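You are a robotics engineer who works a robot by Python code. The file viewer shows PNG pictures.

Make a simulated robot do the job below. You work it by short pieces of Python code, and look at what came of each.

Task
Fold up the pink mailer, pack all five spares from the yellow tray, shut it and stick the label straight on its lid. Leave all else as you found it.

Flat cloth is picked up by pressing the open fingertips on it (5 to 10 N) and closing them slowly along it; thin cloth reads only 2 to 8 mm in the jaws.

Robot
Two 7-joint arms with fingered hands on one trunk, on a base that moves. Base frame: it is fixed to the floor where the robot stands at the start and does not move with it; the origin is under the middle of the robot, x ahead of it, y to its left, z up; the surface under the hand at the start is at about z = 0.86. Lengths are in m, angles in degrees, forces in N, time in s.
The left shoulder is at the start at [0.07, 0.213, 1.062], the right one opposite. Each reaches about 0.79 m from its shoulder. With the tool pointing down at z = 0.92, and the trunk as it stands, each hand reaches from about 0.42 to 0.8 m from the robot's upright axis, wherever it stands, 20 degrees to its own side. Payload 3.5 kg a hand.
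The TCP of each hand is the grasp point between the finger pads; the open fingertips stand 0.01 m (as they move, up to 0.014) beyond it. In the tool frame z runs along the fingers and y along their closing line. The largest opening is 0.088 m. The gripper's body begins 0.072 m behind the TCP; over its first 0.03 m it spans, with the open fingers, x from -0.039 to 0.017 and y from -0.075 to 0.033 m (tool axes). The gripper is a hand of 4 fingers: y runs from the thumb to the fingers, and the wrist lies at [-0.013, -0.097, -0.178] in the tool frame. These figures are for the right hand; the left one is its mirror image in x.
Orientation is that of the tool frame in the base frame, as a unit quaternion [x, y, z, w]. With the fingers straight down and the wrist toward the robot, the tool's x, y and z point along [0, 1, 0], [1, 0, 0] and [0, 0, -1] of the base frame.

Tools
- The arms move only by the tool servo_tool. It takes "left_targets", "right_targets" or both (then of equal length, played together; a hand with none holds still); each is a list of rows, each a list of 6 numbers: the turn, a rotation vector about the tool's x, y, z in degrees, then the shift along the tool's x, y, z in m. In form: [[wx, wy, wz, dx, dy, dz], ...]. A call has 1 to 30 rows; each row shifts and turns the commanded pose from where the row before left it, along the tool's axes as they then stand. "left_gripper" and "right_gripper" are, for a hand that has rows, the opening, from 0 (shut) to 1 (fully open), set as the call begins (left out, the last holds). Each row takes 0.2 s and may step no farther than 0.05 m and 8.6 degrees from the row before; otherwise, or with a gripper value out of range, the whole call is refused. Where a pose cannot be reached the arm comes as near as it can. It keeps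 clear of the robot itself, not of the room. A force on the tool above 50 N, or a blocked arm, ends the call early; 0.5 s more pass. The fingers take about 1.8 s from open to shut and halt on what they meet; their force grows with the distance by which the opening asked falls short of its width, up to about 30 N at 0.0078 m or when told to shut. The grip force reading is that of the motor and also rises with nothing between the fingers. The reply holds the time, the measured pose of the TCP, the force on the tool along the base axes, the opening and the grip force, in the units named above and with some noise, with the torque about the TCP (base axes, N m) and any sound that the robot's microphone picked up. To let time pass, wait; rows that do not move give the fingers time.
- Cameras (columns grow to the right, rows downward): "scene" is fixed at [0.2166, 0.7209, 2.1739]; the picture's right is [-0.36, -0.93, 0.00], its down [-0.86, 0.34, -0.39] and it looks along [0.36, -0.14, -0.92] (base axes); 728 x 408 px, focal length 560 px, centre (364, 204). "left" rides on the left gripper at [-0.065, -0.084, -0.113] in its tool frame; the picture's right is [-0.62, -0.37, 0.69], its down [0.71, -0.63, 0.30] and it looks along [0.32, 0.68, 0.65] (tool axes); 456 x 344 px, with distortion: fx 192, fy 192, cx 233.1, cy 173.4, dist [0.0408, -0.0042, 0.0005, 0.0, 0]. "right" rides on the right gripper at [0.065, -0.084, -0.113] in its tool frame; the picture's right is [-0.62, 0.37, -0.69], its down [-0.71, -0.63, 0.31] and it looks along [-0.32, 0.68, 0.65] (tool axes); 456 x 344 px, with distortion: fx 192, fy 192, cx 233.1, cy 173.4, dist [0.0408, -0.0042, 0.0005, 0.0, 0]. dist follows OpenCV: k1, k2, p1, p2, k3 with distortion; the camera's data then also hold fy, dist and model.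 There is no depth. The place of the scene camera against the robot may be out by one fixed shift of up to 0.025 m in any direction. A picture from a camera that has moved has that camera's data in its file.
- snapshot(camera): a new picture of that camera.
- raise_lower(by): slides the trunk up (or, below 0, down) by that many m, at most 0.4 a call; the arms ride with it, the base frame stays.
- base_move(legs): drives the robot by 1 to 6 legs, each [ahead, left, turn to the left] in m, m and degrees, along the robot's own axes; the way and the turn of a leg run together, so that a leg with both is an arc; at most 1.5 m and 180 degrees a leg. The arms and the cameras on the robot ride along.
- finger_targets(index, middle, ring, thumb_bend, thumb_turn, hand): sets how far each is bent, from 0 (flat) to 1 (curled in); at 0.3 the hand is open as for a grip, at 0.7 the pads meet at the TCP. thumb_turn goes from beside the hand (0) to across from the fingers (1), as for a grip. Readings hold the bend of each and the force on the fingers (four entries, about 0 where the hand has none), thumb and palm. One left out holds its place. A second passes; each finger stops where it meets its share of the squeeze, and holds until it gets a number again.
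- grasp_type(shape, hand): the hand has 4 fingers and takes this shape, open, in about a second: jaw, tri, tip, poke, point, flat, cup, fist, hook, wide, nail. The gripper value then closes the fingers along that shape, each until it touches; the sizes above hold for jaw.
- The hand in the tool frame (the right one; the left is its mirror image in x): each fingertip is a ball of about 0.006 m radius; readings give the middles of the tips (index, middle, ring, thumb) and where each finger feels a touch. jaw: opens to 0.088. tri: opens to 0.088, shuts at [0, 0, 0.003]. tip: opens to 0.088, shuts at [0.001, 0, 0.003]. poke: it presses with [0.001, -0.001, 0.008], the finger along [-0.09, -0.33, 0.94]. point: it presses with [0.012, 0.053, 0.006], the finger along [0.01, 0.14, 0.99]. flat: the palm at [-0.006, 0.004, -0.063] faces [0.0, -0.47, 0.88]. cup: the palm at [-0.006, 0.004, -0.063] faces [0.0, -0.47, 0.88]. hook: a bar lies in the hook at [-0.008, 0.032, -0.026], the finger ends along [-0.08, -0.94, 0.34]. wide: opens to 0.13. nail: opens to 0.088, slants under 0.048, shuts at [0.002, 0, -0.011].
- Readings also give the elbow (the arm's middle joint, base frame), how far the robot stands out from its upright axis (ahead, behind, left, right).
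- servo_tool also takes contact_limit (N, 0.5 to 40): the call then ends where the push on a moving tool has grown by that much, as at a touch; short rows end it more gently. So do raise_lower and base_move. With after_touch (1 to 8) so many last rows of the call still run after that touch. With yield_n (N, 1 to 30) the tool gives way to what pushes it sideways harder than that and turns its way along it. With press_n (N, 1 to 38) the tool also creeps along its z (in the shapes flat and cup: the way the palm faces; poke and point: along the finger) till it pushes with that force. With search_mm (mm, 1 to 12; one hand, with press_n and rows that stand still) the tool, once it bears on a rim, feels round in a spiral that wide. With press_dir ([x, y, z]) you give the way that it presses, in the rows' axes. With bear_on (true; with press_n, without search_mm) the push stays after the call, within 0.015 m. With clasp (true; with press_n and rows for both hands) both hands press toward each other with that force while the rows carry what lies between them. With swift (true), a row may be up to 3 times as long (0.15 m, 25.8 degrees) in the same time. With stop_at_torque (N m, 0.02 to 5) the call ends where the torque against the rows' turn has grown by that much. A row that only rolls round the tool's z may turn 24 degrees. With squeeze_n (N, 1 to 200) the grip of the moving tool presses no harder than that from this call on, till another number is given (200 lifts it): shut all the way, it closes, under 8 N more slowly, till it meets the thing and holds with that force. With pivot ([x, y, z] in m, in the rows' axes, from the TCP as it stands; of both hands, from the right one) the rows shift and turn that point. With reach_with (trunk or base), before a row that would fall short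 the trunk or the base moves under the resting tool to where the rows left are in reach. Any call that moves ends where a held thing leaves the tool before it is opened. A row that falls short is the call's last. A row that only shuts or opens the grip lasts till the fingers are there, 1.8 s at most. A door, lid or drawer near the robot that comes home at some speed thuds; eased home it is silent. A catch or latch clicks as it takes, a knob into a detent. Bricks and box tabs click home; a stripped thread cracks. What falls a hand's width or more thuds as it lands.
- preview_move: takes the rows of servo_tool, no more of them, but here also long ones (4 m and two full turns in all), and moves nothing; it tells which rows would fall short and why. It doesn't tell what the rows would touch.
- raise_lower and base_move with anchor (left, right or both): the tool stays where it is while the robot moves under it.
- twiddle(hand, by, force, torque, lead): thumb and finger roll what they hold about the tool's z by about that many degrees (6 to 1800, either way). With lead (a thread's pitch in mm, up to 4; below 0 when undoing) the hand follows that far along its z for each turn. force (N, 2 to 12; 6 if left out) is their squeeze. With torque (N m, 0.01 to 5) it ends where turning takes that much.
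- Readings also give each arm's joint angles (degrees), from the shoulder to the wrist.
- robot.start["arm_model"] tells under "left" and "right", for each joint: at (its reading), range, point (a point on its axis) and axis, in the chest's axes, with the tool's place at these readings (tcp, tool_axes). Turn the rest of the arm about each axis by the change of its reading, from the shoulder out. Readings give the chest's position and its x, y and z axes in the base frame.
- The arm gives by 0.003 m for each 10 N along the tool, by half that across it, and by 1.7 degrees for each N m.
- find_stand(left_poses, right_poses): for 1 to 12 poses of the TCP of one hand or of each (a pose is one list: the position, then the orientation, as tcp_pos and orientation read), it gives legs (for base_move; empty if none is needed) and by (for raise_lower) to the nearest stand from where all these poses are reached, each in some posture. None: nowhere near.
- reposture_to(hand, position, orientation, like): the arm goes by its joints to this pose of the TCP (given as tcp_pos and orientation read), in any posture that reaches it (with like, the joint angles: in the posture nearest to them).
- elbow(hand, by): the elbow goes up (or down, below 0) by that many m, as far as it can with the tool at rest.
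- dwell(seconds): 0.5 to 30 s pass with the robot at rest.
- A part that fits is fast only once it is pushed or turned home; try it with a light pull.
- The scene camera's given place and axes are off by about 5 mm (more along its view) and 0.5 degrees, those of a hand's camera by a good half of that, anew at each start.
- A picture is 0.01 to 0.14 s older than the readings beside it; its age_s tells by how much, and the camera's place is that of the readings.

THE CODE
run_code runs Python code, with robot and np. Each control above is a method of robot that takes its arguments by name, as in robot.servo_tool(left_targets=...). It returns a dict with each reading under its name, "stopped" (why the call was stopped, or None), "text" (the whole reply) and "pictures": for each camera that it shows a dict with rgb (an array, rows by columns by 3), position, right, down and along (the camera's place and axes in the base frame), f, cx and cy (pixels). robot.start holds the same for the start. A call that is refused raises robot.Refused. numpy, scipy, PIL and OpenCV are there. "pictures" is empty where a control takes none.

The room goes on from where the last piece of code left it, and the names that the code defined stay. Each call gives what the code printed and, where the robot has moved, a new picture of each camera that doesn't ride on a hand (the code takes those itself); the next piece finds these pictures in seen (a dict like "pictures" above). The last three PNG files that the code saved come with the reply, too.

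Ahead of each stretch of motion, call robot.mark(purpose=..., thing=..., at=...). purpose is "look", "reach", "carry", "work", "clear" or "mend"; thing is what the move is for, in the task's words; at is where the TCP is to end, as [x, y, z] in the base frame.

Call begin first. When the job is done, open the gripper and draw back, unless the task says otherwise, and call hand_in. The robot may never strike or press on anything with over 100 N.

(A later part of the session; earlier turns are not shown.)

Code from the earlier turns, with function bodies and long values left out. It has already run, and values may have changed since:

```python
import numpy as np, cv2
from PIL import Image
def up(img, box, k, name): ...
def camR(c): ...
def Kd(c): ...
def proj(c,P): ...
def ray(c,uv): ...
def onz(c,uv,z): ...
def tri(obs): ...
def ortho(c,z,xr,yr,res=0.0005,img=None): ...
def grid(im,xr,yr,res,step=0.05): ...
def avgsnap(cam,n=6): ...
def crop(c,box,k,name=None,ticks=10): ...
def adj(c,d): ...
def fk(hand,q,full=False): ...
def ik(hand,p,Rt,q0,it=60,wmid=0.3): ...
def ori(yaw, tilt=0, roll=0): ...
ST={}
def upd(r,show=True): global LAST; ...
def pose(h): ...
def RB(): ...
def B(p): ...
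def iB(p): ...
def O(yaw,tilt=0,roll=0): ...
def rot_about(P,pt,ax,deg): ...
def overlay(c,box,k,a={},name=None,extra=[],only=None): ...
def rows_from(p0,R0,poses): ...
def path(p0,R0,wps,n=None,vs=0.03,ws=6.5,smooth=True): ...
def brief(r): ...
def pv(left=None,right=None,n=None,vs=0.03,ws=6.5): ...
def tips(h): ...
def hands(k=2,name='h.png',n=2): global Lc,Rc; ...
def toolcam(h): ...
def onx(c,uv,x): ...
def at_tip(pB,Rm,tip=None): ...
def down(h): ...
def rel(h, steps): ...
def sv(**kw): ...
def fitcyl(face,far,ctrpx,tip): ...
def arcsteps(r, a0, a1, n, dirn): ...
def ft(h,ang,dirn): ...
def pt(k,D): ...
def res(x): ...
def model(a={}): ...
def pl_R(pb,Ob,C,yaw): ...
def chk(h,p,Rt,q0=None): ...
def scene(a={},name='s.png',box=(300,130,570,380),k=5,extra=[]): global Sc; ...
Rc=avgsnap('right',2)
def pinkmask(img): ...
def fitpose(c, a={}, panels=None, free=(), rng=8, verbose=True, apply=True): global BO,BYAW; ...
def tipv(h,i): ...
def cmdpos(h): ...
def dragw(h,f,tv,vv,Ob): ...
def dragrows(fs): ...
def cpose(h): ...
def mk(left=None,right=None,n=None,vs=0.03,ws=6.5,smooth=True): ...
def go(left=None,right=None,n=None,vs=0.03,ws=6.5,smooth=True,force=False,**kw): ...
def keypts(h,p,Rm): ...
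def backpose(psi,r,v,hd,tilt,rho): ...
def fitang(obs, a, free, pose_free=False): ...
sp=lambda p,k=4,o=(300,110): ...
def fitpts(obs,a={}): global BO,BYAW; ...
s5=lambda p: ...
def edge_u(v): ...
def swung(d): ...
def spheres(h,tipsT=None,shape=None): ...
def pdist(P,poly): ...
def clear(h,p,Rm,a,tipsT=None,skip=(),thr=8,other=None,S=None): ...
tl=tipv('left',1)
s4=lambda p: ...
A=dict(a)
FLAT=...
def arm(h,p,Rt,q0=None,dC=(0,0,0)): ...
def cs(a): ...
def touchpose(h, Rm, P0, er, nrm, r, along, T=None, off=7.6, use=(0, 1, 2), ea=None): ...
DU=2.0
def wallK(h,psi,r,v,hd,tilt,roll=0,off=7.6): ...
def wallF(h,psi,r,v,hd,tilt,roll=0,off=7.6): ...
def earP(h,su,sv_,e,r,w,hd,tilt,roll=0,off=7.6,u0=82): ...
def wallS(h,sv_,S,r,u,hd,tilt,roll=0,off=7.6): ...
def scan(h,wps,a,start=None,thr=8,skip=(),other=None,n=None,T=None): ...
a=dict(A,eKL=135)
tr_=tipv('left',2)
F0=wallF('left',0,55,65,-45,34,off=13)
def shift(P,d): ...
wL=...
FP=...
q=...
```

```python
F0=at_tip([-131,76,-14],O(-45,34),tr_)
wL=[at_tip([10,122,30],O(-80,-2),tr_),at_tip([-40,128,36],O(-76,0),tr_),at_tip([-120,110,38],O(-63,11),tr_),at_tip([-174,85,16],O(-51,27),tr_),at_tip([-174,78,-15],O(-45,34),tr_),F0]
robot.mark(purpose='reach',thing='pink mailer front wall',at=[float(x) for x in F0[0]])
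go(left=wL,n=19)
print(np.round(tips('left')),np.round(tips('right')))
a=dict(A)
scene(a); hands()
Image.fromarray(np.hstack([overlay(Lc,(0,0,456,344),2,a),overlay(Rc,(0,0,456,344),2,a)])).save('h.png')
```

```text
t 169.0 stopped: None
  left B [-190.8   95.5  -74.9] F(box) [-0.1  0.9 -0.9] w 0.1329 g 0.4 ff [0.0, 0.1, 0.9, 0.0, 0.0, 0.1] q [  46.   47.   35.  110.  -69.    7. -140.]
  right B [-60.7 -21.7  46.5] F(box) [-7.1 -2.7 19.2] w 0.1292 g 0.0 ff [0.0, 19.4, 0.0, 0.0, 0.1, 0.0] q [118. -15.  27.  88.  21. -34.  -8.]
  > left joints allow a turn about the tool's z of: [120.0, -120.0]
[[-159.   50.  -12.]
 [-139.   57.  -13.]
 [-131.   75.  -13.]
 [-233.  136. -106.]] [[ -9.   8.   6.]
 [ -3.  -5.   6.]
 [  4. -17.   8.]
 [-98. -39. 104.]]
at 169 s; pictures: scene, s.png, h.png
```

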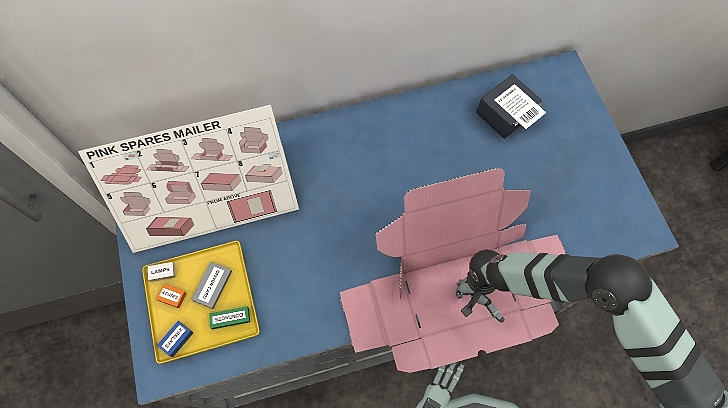

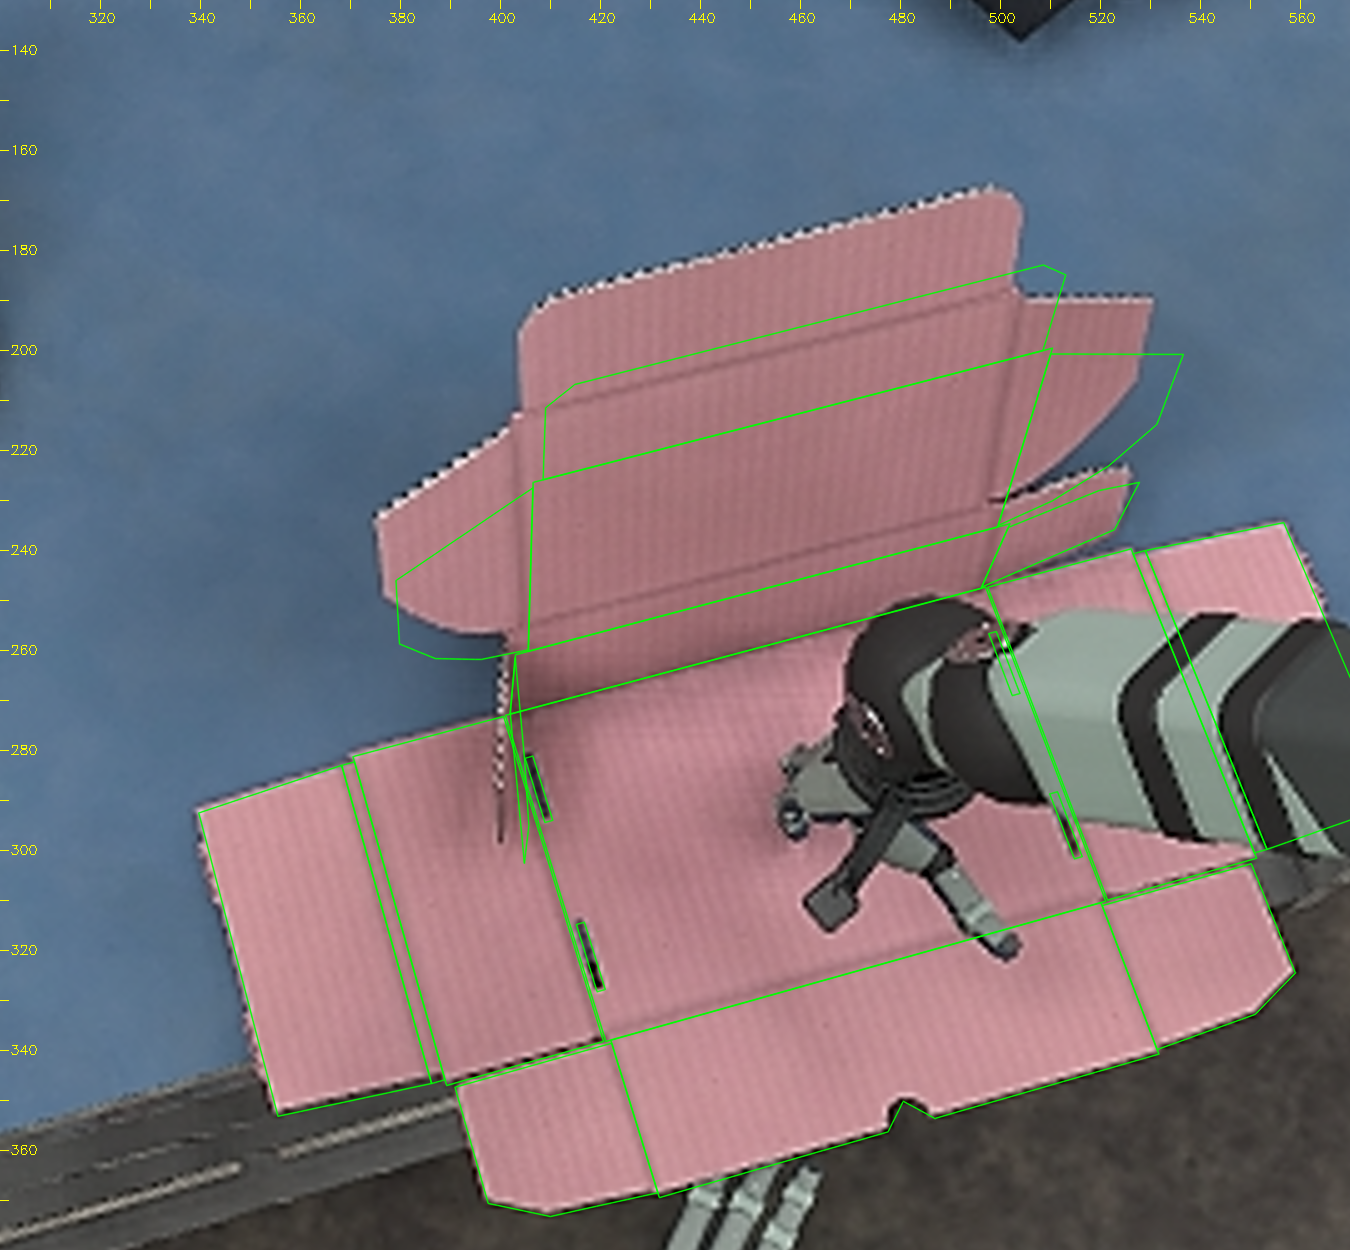

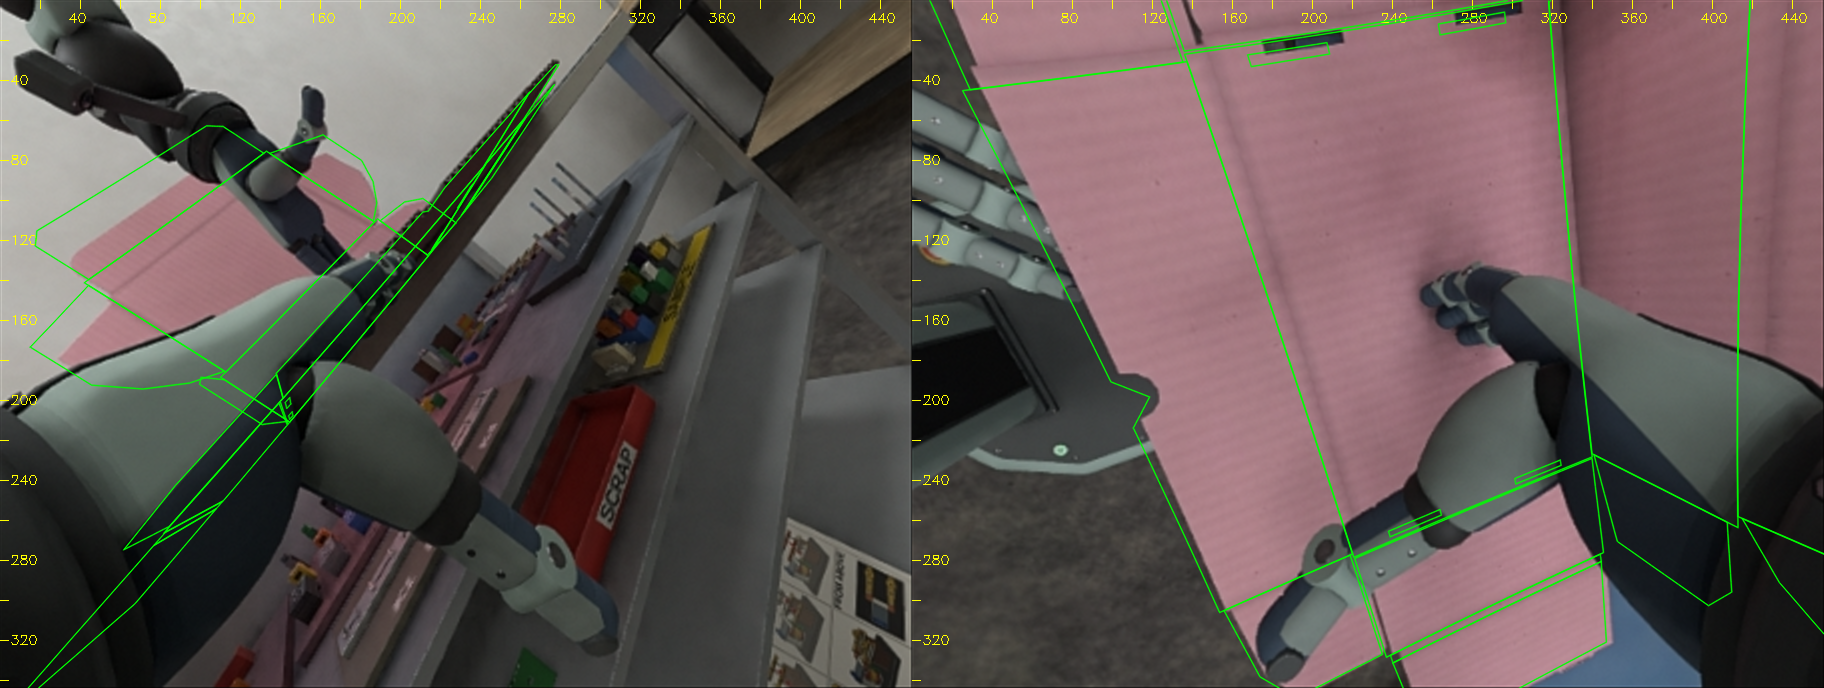

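```python
A.update(eKL=70,K=75)
FP=[(12,52,70,-45,32),(32,53,66,-48,30),(55,55,62,-54,26),(80,55,58,-60,20),(105,55,58,-64,14),(127,55,60,-68,9),(148,56,65,-70,5)]
wL=[wallF('left',*x) for x in FP]
robot.mark(purpose='work',thing='pink mailer front wall',at=[float(x) for x in wL[-1][0]])
go(left=wL,n=14,contact_limit=14)
print(np.round(tips('left')),np.round(tips('right')))
a=dict(A,F=143)
scene(a); hands()
Image.fromarray(np.hstack([overlay(Lc,(0,0,456,344),2,a),overlay(Rc,(0,0,456,344),2,a)])).save('h.png')
```

```text
t 176.2 stopped: None
  left B [-89.7 130.6  11.6] F(box) [-3.9 -0.4  1.3] w 0.1329 g 2.0 ff [0.1, 0.1, 3.9, 0.0, 0.1, 0.1] q [ 108.   44.   24.  118.   -5.    0. -105.]
  right B [-58.8 -22.3  46.8] F(box) [-5.9 -1.8 21.2] w 0.1292 g 0.1 ff [0.0, 20.6, 0.0, 0.1, 0.0, 0.0] q [117. -15.  27.  88.  21. -34.  -8.]
  > left joints allow a turn about the tool's z of: [120.0, -60.0]
[[ -73.   54.   41.]
 [ -52.   52.   36.]
 [ -42.   62.   41.]
 [-113.  192.   11.]] [[ -7.   7.   7.]
 [ -1.  -5.   6.]
 [  6. -18.   9.]
 [-96. -40. 105.]]
at 176 s; pictures: scene, s.png, h.png
```

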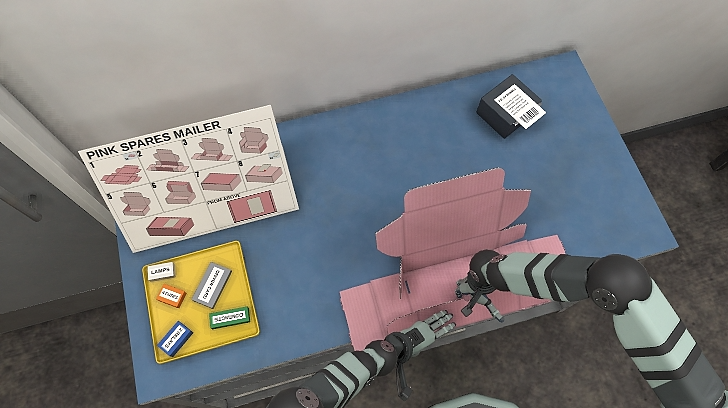

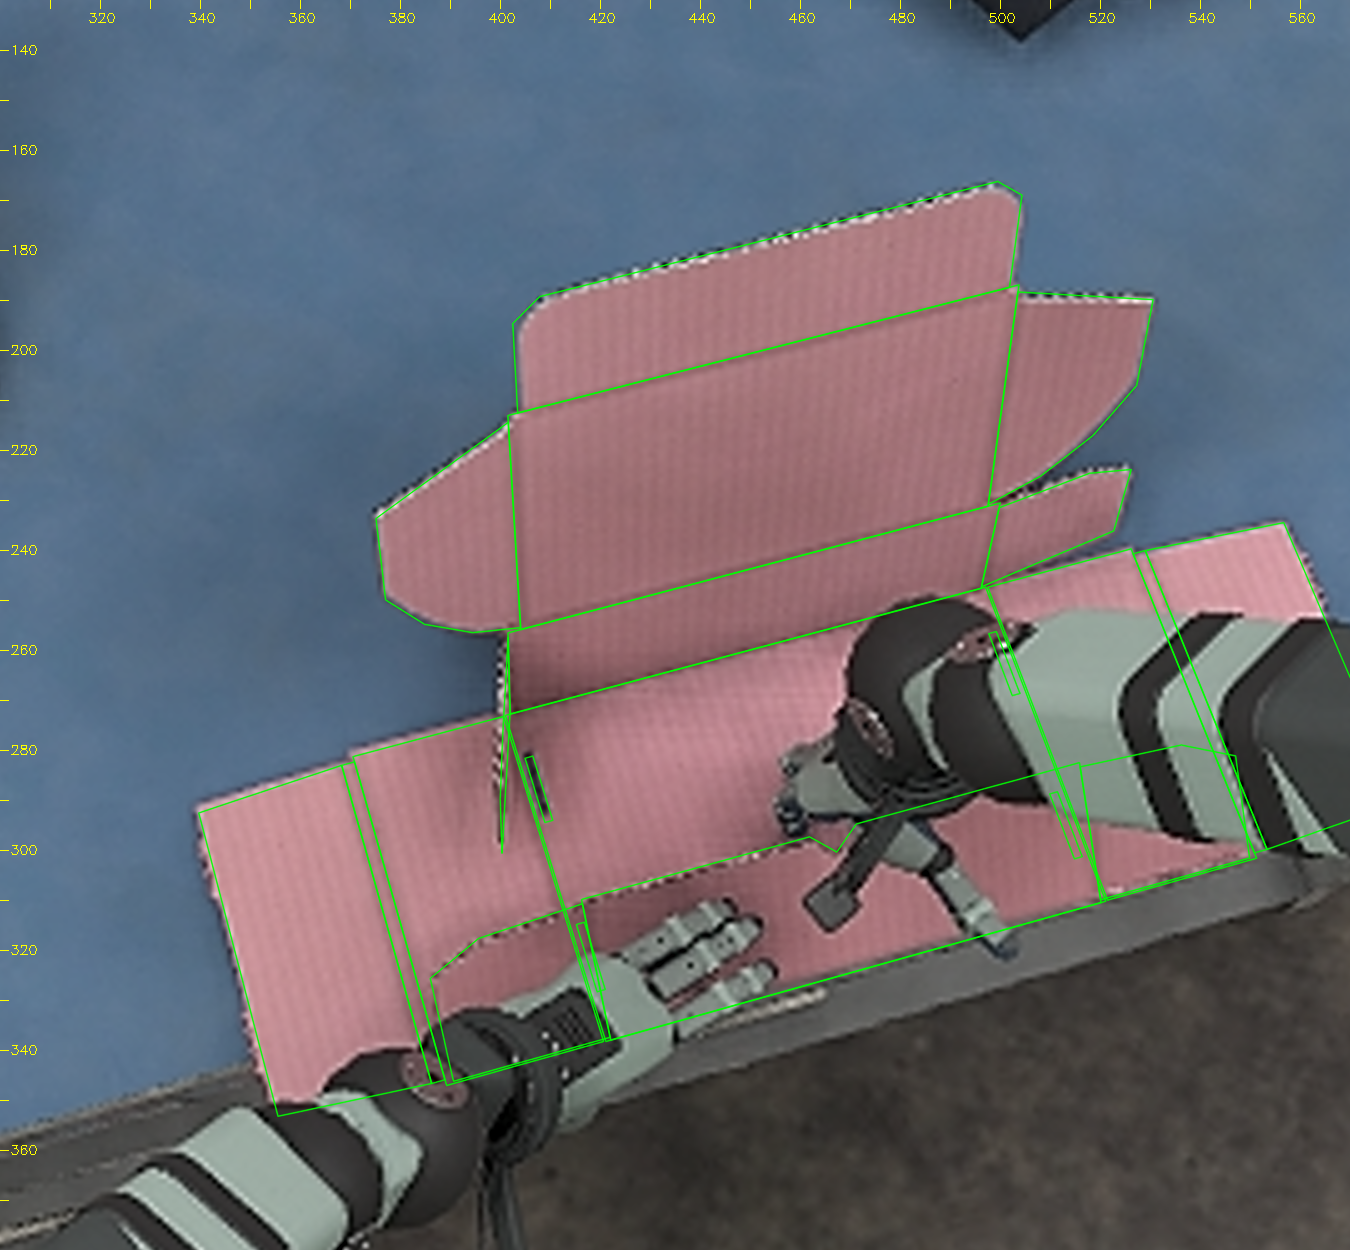

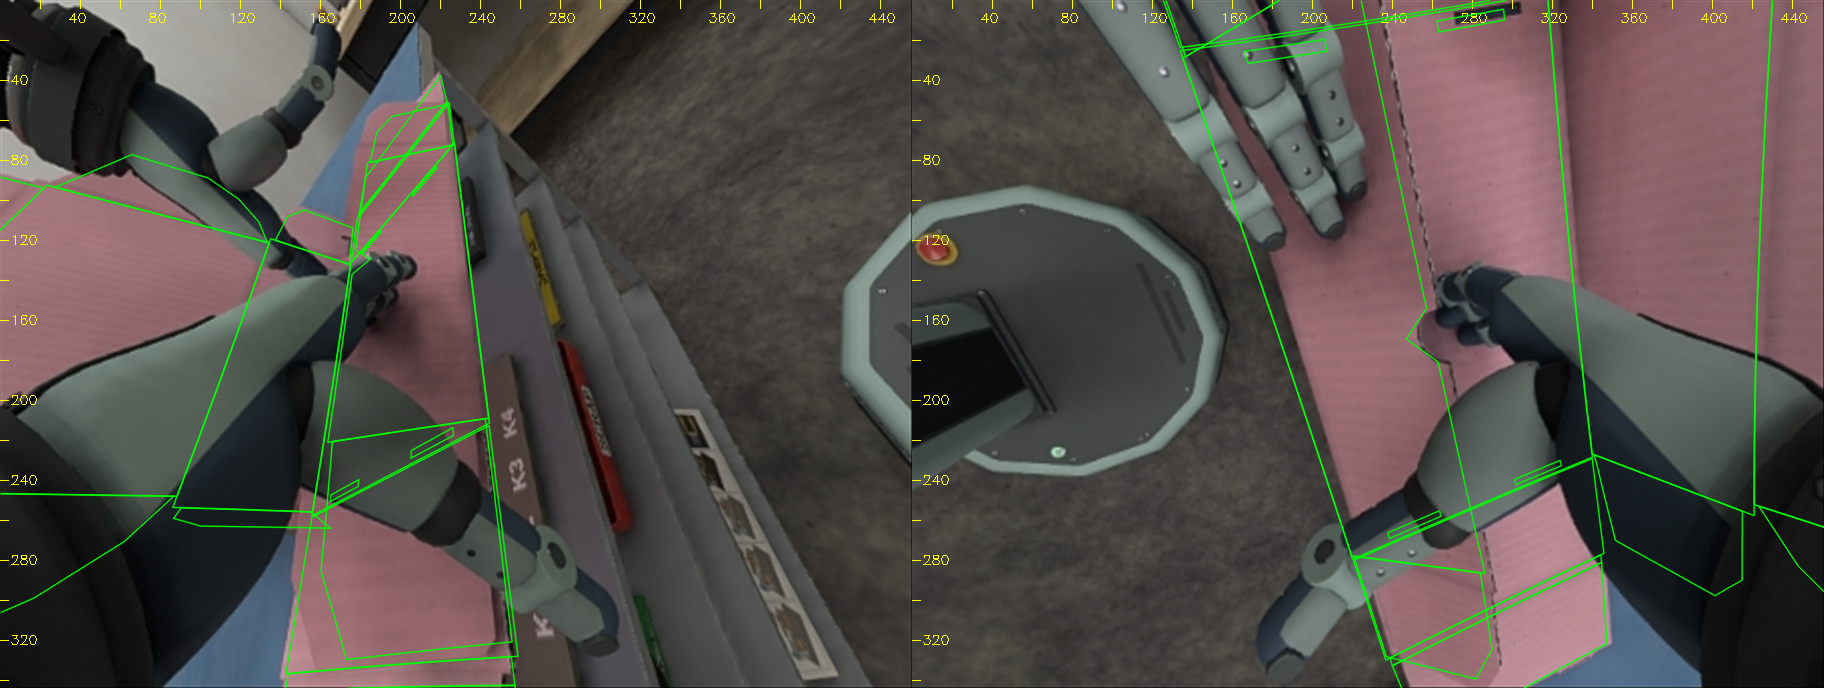

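```python
wL=[wallF('left',156,56,66,-70,4)]
wL=[(cmdpos('left')+RB()@np.array([0.004,0,-0.0075]),pose('left')[1])]
robot.mark(purpose='work',thing='pink mailer front wall',at=[float(x) for x in wL[-1][0]])
go(left=wL,n=3,contact_limit=6)
print(np.round(tips('left')))
hands(); a=dict(A,F=148); im1=np.hstack([overlay(Lc,(0,0,456,344),2,a),overlay(Rc,(0,0,456,344),2,a)]); Image.fromarray(im1).save('h0.png')
T0=FLAT['left']
ST['left_fingertips']=T0.tolist()
wL=[wallF('left',125,52,75,-70,4),wallF('left',100,46,95,-72,2),wallF('left',78,36,125,-75,-1,off=12),earP('left',-1,1,-8,52,22,-80,-4,off=14)]
scan('left',wL,dict(A,F=84),thr=4)
robot.mark(purpose='reach',thing='pink mailer left front ear',at=[float(x) for x in wL[-1][0]])
go(left=wL,n=8)
print(np.round(tips('left')),np.round(tips('right')))
a=dict(A,F=85)
scene(a); hands()
Image.fromarray(np.hstack([overlay(Lc,(0,0,456,344),2,a),overlay(Rc,(0,0,456,344),2,a)])).save('h.png')
```

```text
t 177.2 stopped: None
  left B [-86.  130.8   5.7] F(box) [-6.1  1.1  5.2] w 0.1329 g 4.3 ff [0.0, 0.3, 7.2, 0.0, 0.1, 0.0] q [ 106.   44.   25.  117.   -6.   -0. -105.]
  right B [-60.7 -21.2  46.9] F(box) [-4.3 -2.1 19.4] w 0.1292 g 0.0 ff [0.1, 19.3, 0.0, 0.0, 0.0, 0.0] q [117. -15.  27.  88.  21. -34.  -8.]
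  > left joints allow a turn about the tool's z of: [120.0, -60.0]
[[ -70.   54.   35.]
 [ -49.   53.   31.]
 [ -39.   61.   38.]
 [-109.  193.    5.]]
   l 0 {'F:f0': -7, 'F:f1': 2}
   l 1 {'F:f1': -5}
   l 2 {'F:f1': -1, 'F:f2': -4, 'eFL:f2': -2}
   l 3 {'F:f2': -6, 'eFL:f2': -4}
t 179.1 stopped: None
  left B [-144.5  248.2    8.9] F(box) [ 0.7  1.1 -0.8] w 0.1329 g 0.1 ff [0.0, 0.0, 0.0, 0.0, 0.0, 0.0] q [ 125.   54.    6.  122.    6.  -10. -121.]
  right B [-60.1 -21.4  46.8] F(box) [-5.8 -1.6 21.3] w 0.1291 g 0.0 ff [0.1, 20.7, 0.1, 0.0, 0.0, 0.0] q [118. -15.  27.  88.  21. -34.  -8.]
  > left joints allow a turn about the tool's z of: [110.0, -70.0]
[[-139.  166.   23.]
 [-118.  163.   17.]
 [-101.  172.   23.]
 [-158.  312.   21.]] [[ -8.   8.   7.]
 [ -3.  -4.   6.]
 [  5. -17.   9.]
 [-98. -39. 105.]]
at 179 s; pictures: scene, h0.png, s.png, h.png
```

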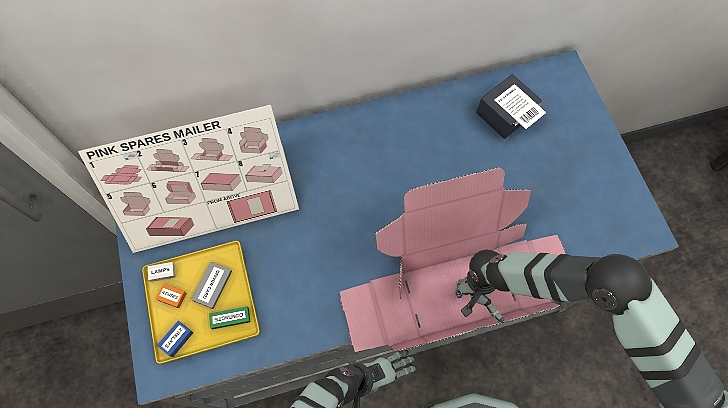

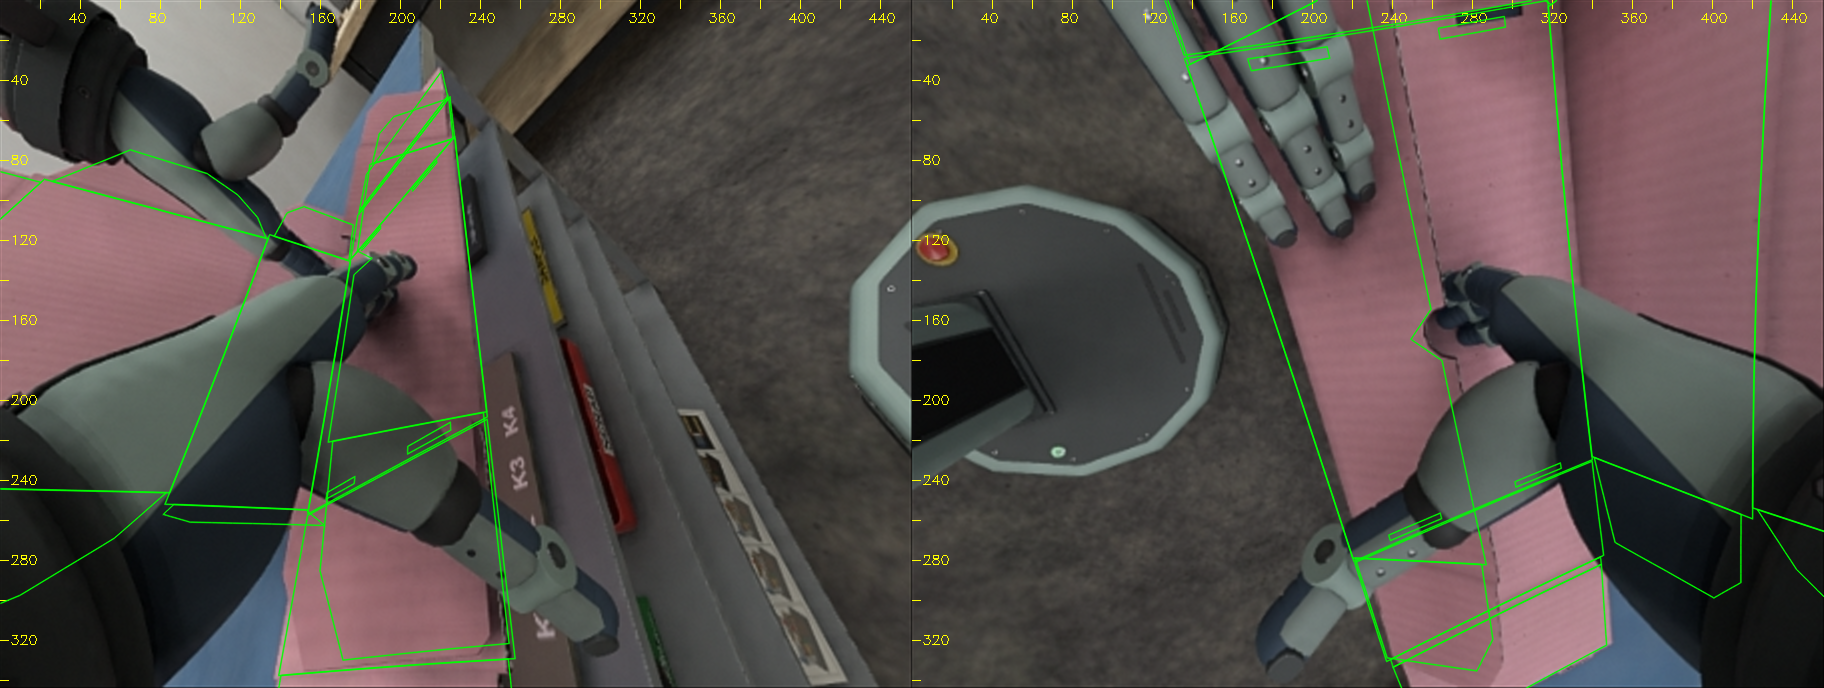

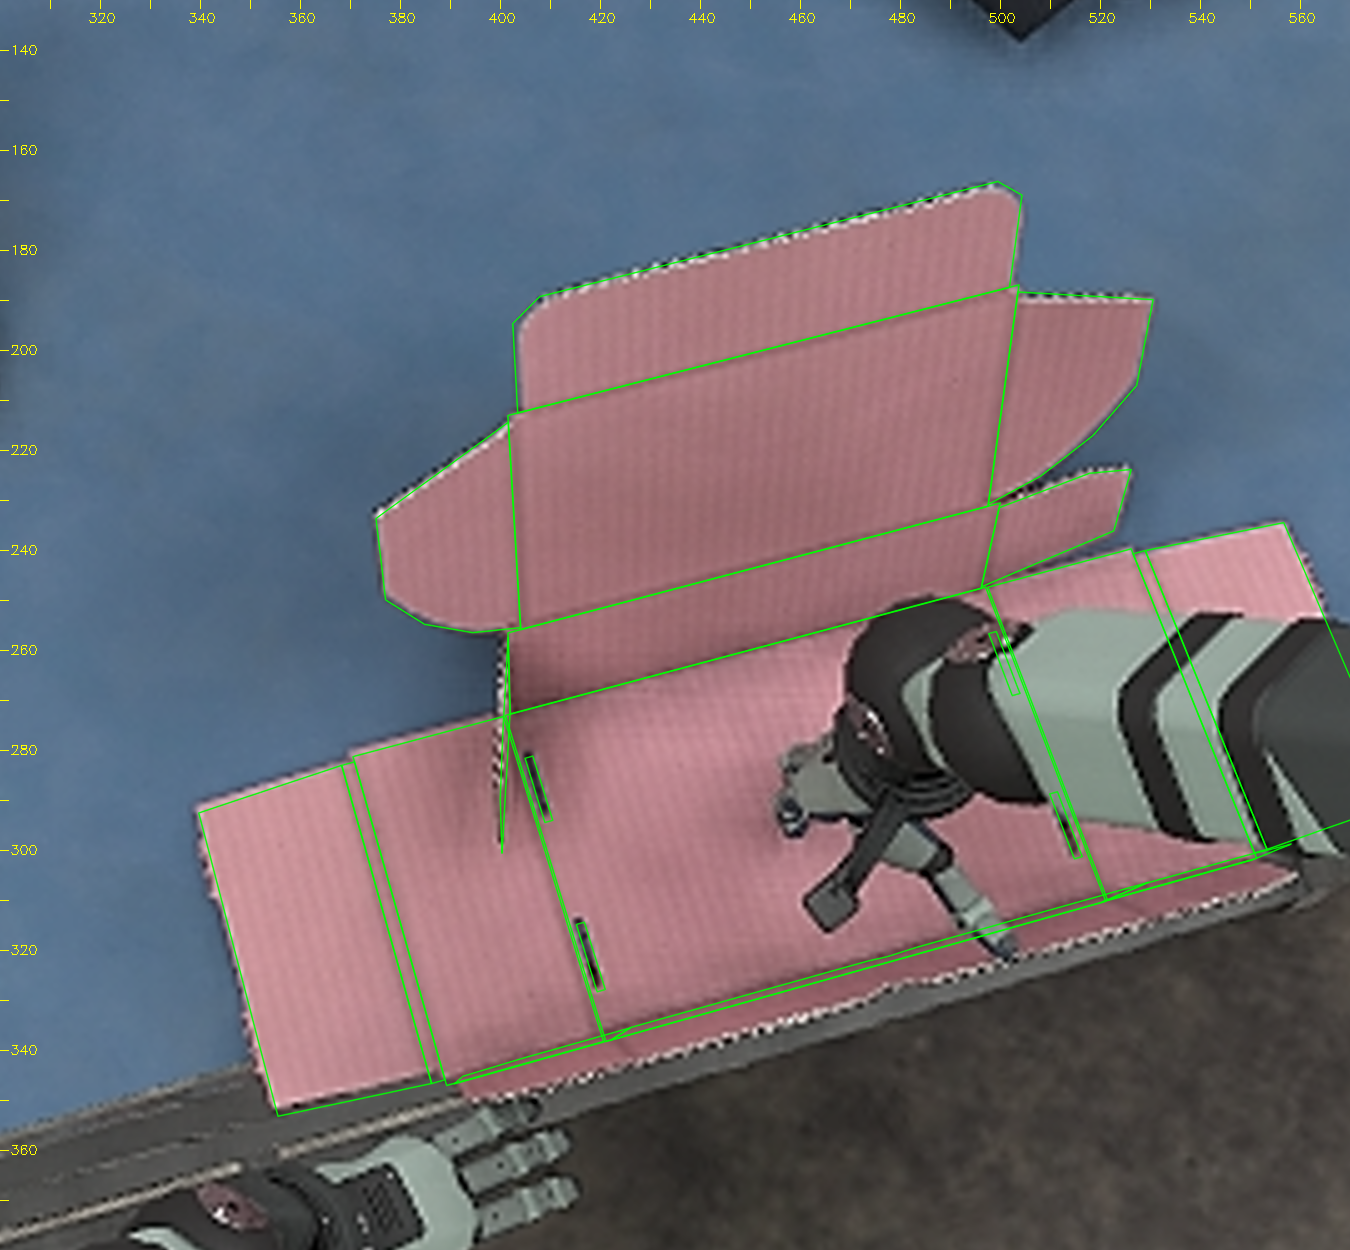

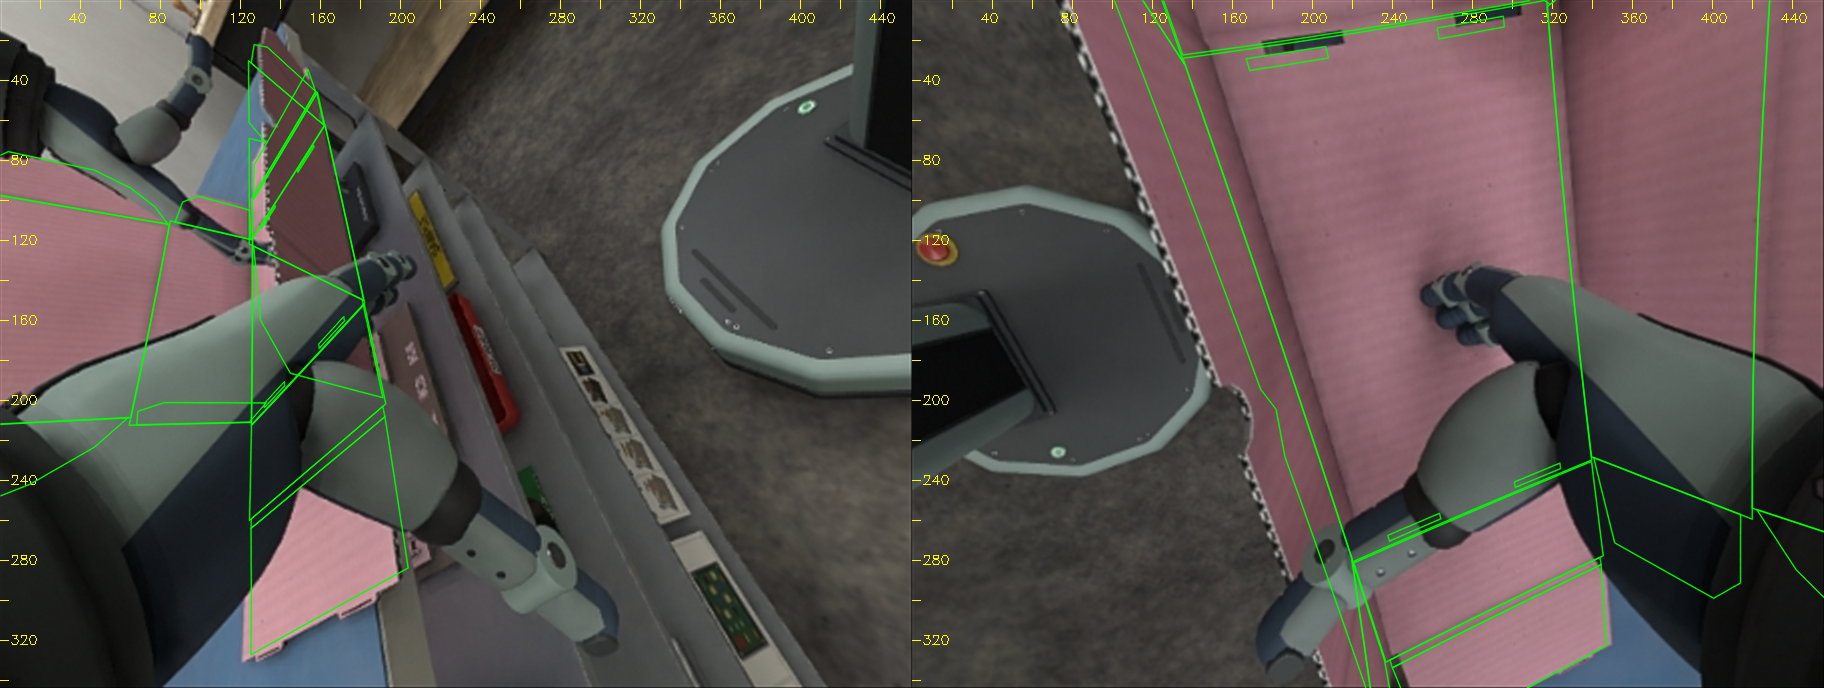

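```python
A.update(F=74)
def frame(a,n):
    P0=model({})[n]; P1=model(a)[n]; e1=P0[1]-P0[0]; e2=P0[2]-P0[1]; f1=P1[1]-P1[0]; f2=P1[2]-P1[1]
    Rm=np.c_[f1,f2,np.cross(f1,f2)]@np.linalg.inv(np.c_[e1,e2,np.cross(e1,e2)]); return Rm,P1[0]-Rm@P0[0]
def onpanel(h,a,n,uv,Rm,off=7.6,side=-1,T=None,use=(0,1,2)):
    Rp,t=frame(a,n); P=Rp@np.r_[uv,0]+t+[DU,0,0]
    return touchpose(h,Rm,P,np.zeros(3),side*Rp[:,2],0,[0,0,0],T=T,off=off,use=use)
EP=[(0,80,24,52,-80),(25,82,24,52,-82),(50,80,22,52,-86),(75,77,20,48,-90),(95,74,18,46,-94),(118,70,16,50,-98),(142,68,16,52,-100)]
wL=[onpanel('left',dict(A,F=F_,eFL=e),'eFL',(-82-w_,122.6+r_),O(hd,-3)) for e,F_,w_,r_,hd in EP]
for (p,Rm),x in zip(wL,EP): print(x,np.round(iB(p+Rm@tl)),clear('left',p,Rm,dict(A,F=x[1],eFL=x[0]),other=('right',)+pose('right'),thr=7))
```

```text
(0, 80, 24, 52, -80) [-109.  164.   17.] {'eFL:f2': -2}
(25, 82, 24, 52, -82) [-86. 163.  20.] {'eFL:f2': -1}
(50, 80, 22, 52, -86) [-66. 155.  23.] {'eFL:f1': 6, 'eFL:f2': -1}
(75, 77, 20, 48, -90) [-49. 139.  27.] {'eFL:f1': 0, 'eFL:f2': 1}
(95, 74, 18, 46, -94) [-41. 125.  29.] {'eFL:f1': 1, 'eFL:f2': 7}
(118, 70, 16, 50, -98) [-34. 102.  30.] {'eFL:f0': 3, 'eFL:f1': 1}
(142, 68, 16, 52, -100) [-35.  77.  25.] {'eFL:f0': 2, 'eFL:f1': 7}
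at 179 s; pictures: none, as the robot has not moved
```

```python
robot.mark(purpose='work',thing='pink mailer left front ear',at=[float(x) for x in wL[-1][0]])
go(left=wL,n=13,contact_limit=9)
print(np.round(tips('left')),np.round(tips('right')))
a=dict(A,F=68,eFL=140)
scene(a); hands()
Image.fromarray(np.hstack([overlay(Lc,(0,0,456,344),2,a),overlay(Rc,(0,0,456,344),2,a)])).save('h.png')
```

```text
t 186.1 stopped: None
  left B [-28.5 167.   12.8] F(box) [0.8 1.3 0.1] w 0.1324 g 0.2 ff [0.9, 0.0, 0.0, 0.0, 0.0, 0.1] q [ 109.   30.   24.   95.    2.  -32. -118.]
  right B [-59.6 -21.6  45.7] F(box) [-4.6 -2.  19.9] w 0.1294 g 0.1 ff [0.0, 20.8, 0.0, 0.1, 0.1, 0.1] q [118. -15.  27.  89.  21. -34.  -8.]
  > left joints allow a turn about the tool's z of: [100.0, -130.0]
[[-52.  88.  30.]
 [-34.  78.  24.]
 [-16.  80.  29.]
 [-19. 232.  22.]] [[ -8.   8.   6.]
 [ -2.  -4.   5.]
 [  5. -17.   8.]
 [-97. -39. 103.]]
at 186 s; pictures: scene, s.png, h.png
```

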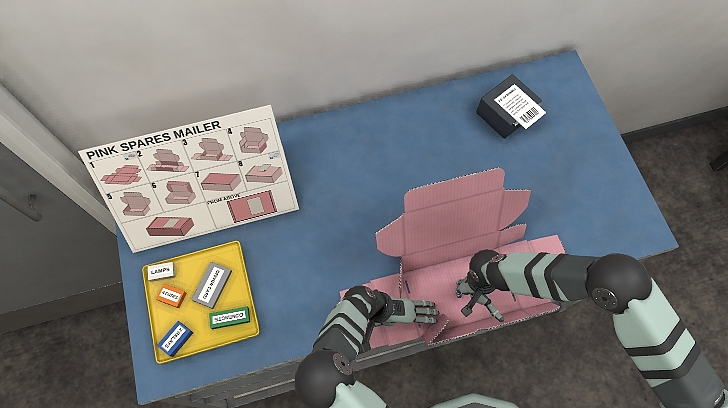

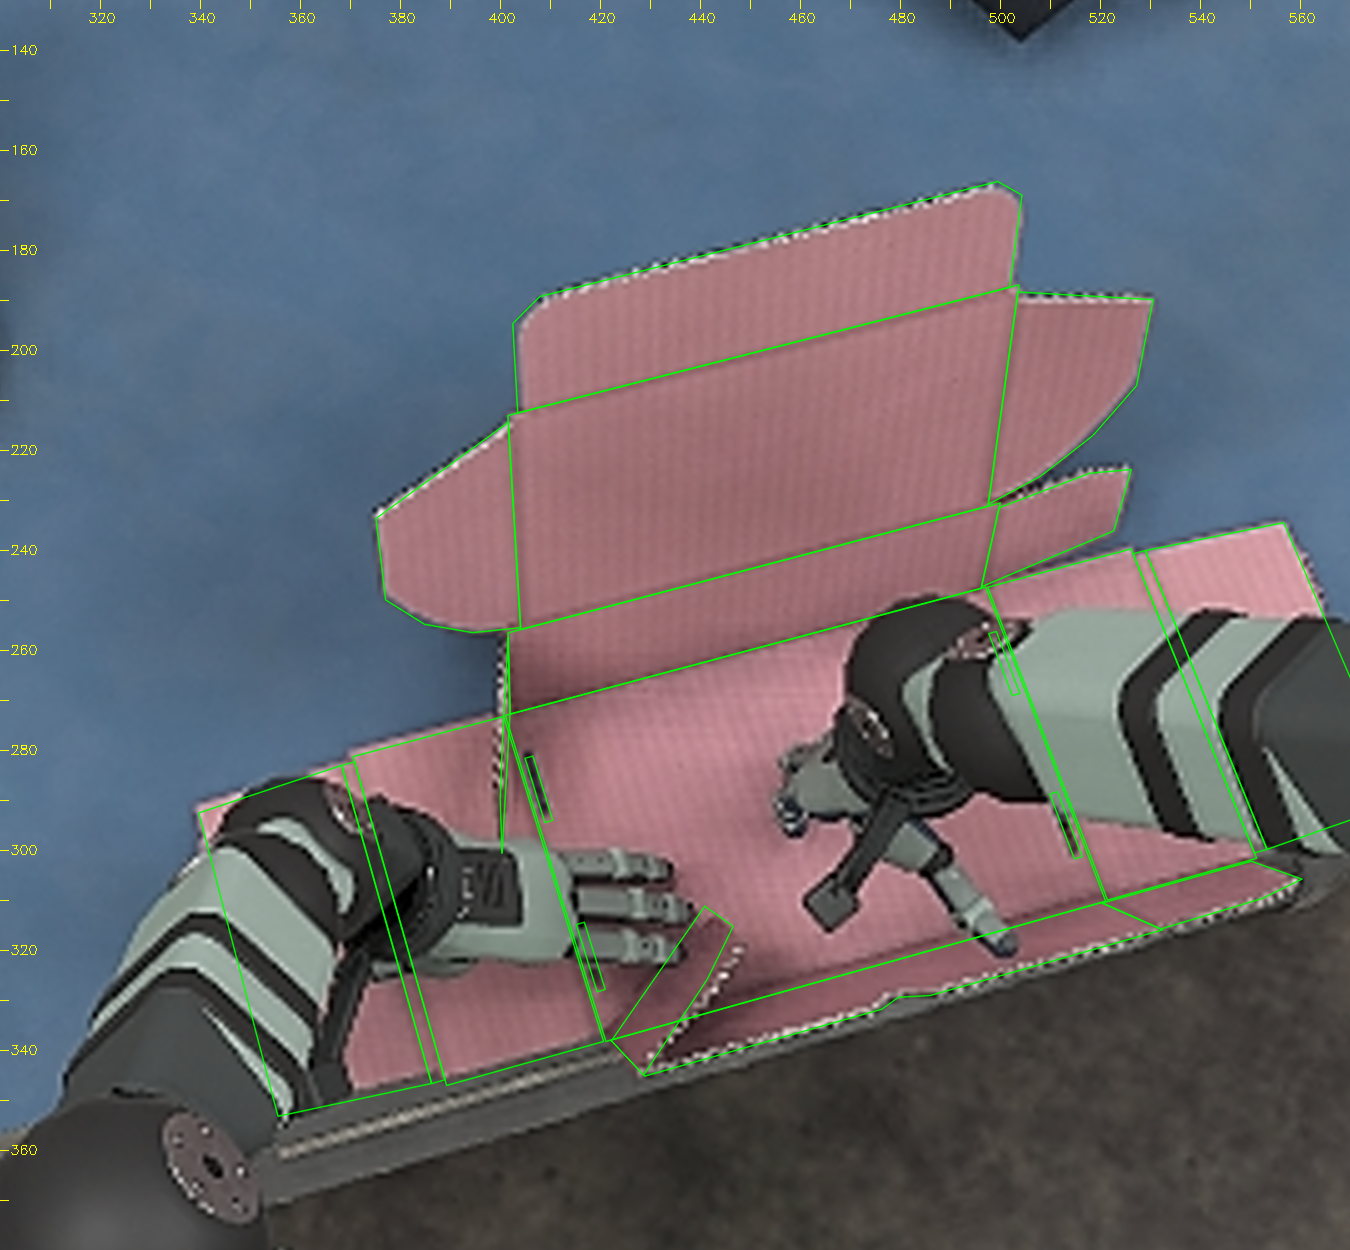

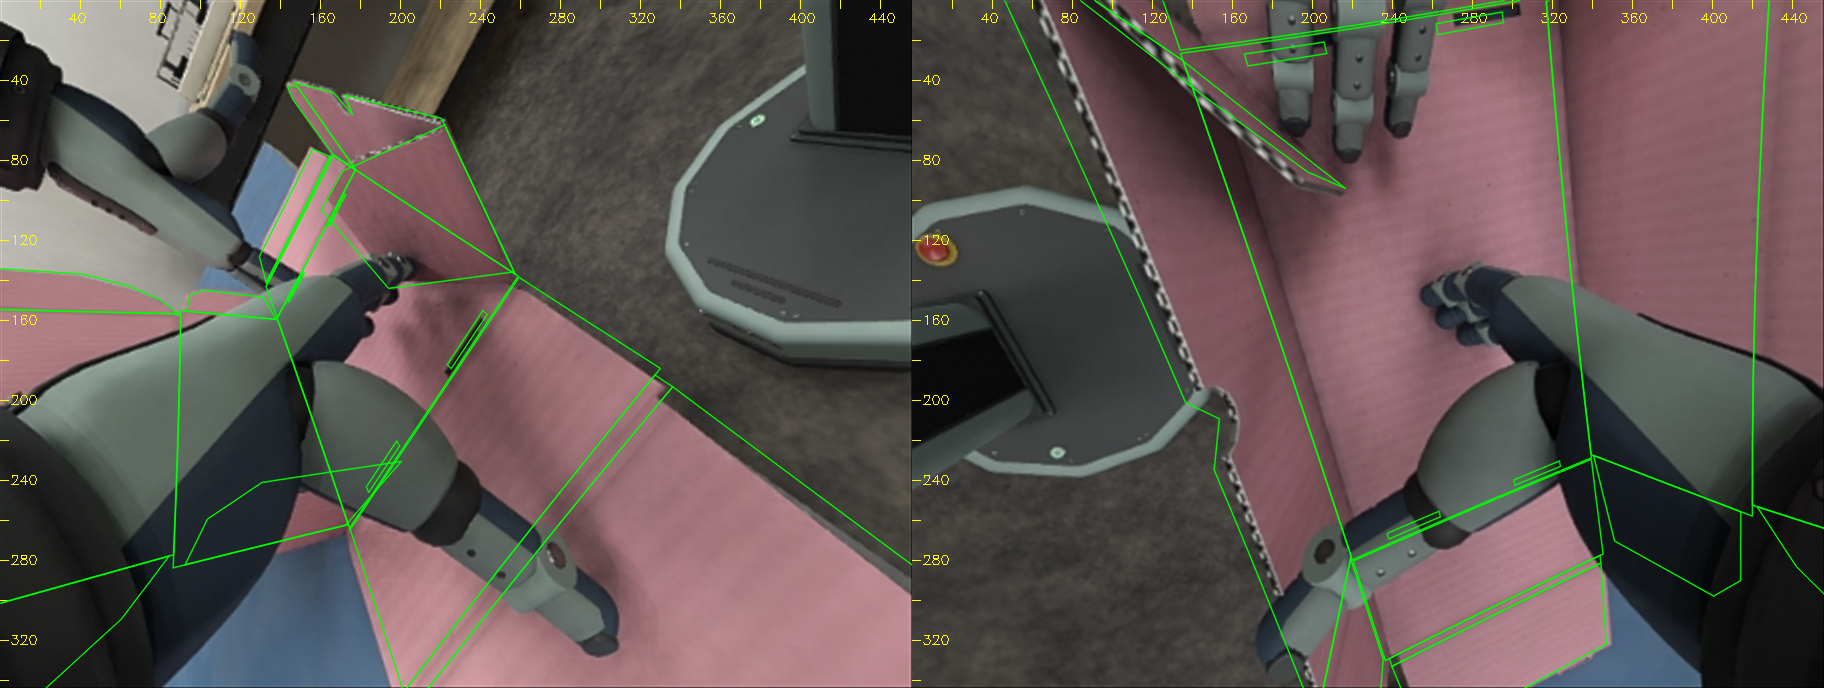

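```python
print(ST['left_shape'],ST['right_shape'],edge_u(245))
A.update(F=70,eFL=72)
ST['left_fingertips']=FLAT['left'].tolist()
tr_=FLAT['left'][2]; tl=FLAT['left'][1]
S0p=at_tip([-60,250,-13],O(-38,34),tr_)
wL=[at_tip([-30,125,28],O(-96,-3),tl),at_tip([-45,175,28],O(-84,-2),tl),at_tip([-78,235,30],O(-58,8),tr_),at_tip([-98,255,12],O(-42,28),tr_),at_tip([-96,254,-14],O(-38,34),tr_),S0p]
scan('left',wL,A,thr=7)
q=None
for p,Rm in wL:
    q,e,er,mg,P=arm('left',p,Rm,q0=q); print(np.round(q),'err %.3f mg %.0f'%(e,mg),'elb',np.round(P[3]),'wr',np.round(P[5]))
def sidepose(h,a,s,u,hd,tilt,T=None,off=7.6):
    n='L' if h=='left' else 'R'; sg=1 if h=='left' else -1
    return onpanel(h,a,'I'+n,(u,sg*(209+s)),O(hd,tilt),T=T,off=off)
SP=[(12,40,-62,-38,32),(25,40,-55,-40,28),(40,42,-40,-48,24),(55,44,-25,-58,22),(70,46,-10,-72,22),(88,48,0,-88,25)]
wL2=[sidepose('left',dict(A,SL=S),s,u,hd,tl_) for S,s,u,hd,tl_ in SP]
for (p,Rm),x in zip(wL2,SP):
    q,e,er,mg,P=arm('left',p,Rm,q0=q); print(x,np.round(q),'mg %.0f'%mg,np.round(iB(p+FLAT['left']@Rm.T)).tolist(),clear('left',p,Rm,dict(A,SL=x[0]),other=('right',)+pose('right'),thr=7))
pv(left=wL+wL2)
```

```text
fingers wide -48.68440115686282
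   l 0 {'eFL:f0': -7, 'eFL:f1': -1}
   l 1 {'eFL:f0': -6, 'eFL:f1': -6}
   l 2 {'eFL:f0': -1, 'eFL:f1': -7, 'eFL:f2': -2}
   l 3 {'eFL:f1': 4, 'eFL:f2': 4}
   l 18 {'IL:f2': 7}
   l 19 {'IL:f1': 2, 'IL:f2': 0}
[ 113.   32.   13.   94.   -7.  -35. -115.] err 0.000 mg 50 elb [-164.  356.  443.] wr [ -8. 300. 199.]
[ 119.   39.    2.  102.  -14.  -28. -112.] err 0.000 mg 42 elb [-194.  390.  456.] wr [-61. 354. 196.]
[ 122.   55.  -18.  117.  -32.  -10. -113.] err 0.000 mg 27 elb [-260.  452.  434.] wr [-196.  396.  160.]
[  74.   75.   20.  108.  -52.  -13. -122.] err 0.000 mg 32 elb [-336.  486.  320.] wr [-280.  399.   66.]
[  42.   69.   47.   96.  -61.  -14. -120.] err 0.000 mg 23 elb [-341.  471.  263.] wr [-291.  387.   16.]
[  43.   68.   53.   95.  -55.  -13. -117.] err 0.000 mg 29 elb [-333.  469.  262.] wr [-255.  383.   17.]
(12, 40, -62, -38, 32) [  54.   75.   50.  100.  -46.  -15. -117.] mg 38 [[-66.0, 243.0, 17.0], [-48.0, 254.0, 16.0], [-43.0, 273.0, 17.0], [-153.0, 322.0, -73.0]] {'IL:f0': 1, 'IL:f1': -1, 'IL:f2': 3}
(25, 40, -55, -40, 28) [  68.   83.   48.  108.  -29.  -14. -119.] mg 36 [[-56.0, 239.0, 44.0], [-37.0, 249.0, 43.0], [-31.0, 268.0, 45.0], [-145.0, 325.0, -38.0]] {'IL:f0': 1, 'IL:f1': 4}
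(40, 42, -40, -48, 24) [  81.   86.   51.  110.   -7.  -18. -120.] mg 34 [[-40.0, 226.0, 74.0], [-20.0, 234.0, 72.0], [-12.0, 252.0, 74.0], [-120.0, 328.0, 1.0]] {'IL:f0': 1}
(55, 44, -25, -58, 22) [  91.   82.   53.  107.    6.  -25. -120.] mg 37 [[-27.0, 205.0, 100.0], [-6.0, 209.0, 97.0], [5.0, 225.0, 100.0], [-89.0, 321.0, 31.0]] {'IL:f0': 1, 'IL:f1': 5}
(70, 46, -10, -72, 22) [  99.   71.   49.   98.    9.  -38. -121.] mg 46 [[-19.0, 178.0, 120.0], [2.0, 177.0, 117.0], [17.0, 190.0, 120.0], [-52.0, 306.0, 51.0]] {'IL:f0': 1, 'IL:f1': 1}
(88, 48, 0, -88, 25) [ 100.   55.   41.   85.   -4.  -54. -116.] mg 56 [[-17.0, 145.0, 132.0], [3.0, 138.0, 130.0], [21.0, 147.0, 133.0], [-13.0, 273.0, 57.0]] {'IL:f1': 1}
rows 26
every row is in reach
left fingertips at the last pose, as now bent (base frame): [[0.414, 0.523, 0.996], [0.432, 0.512, 0.994], [0.452, 0.518, 0.995], [0.432, 0.649, 0.921]]
at 186 s; pictures: scene
```

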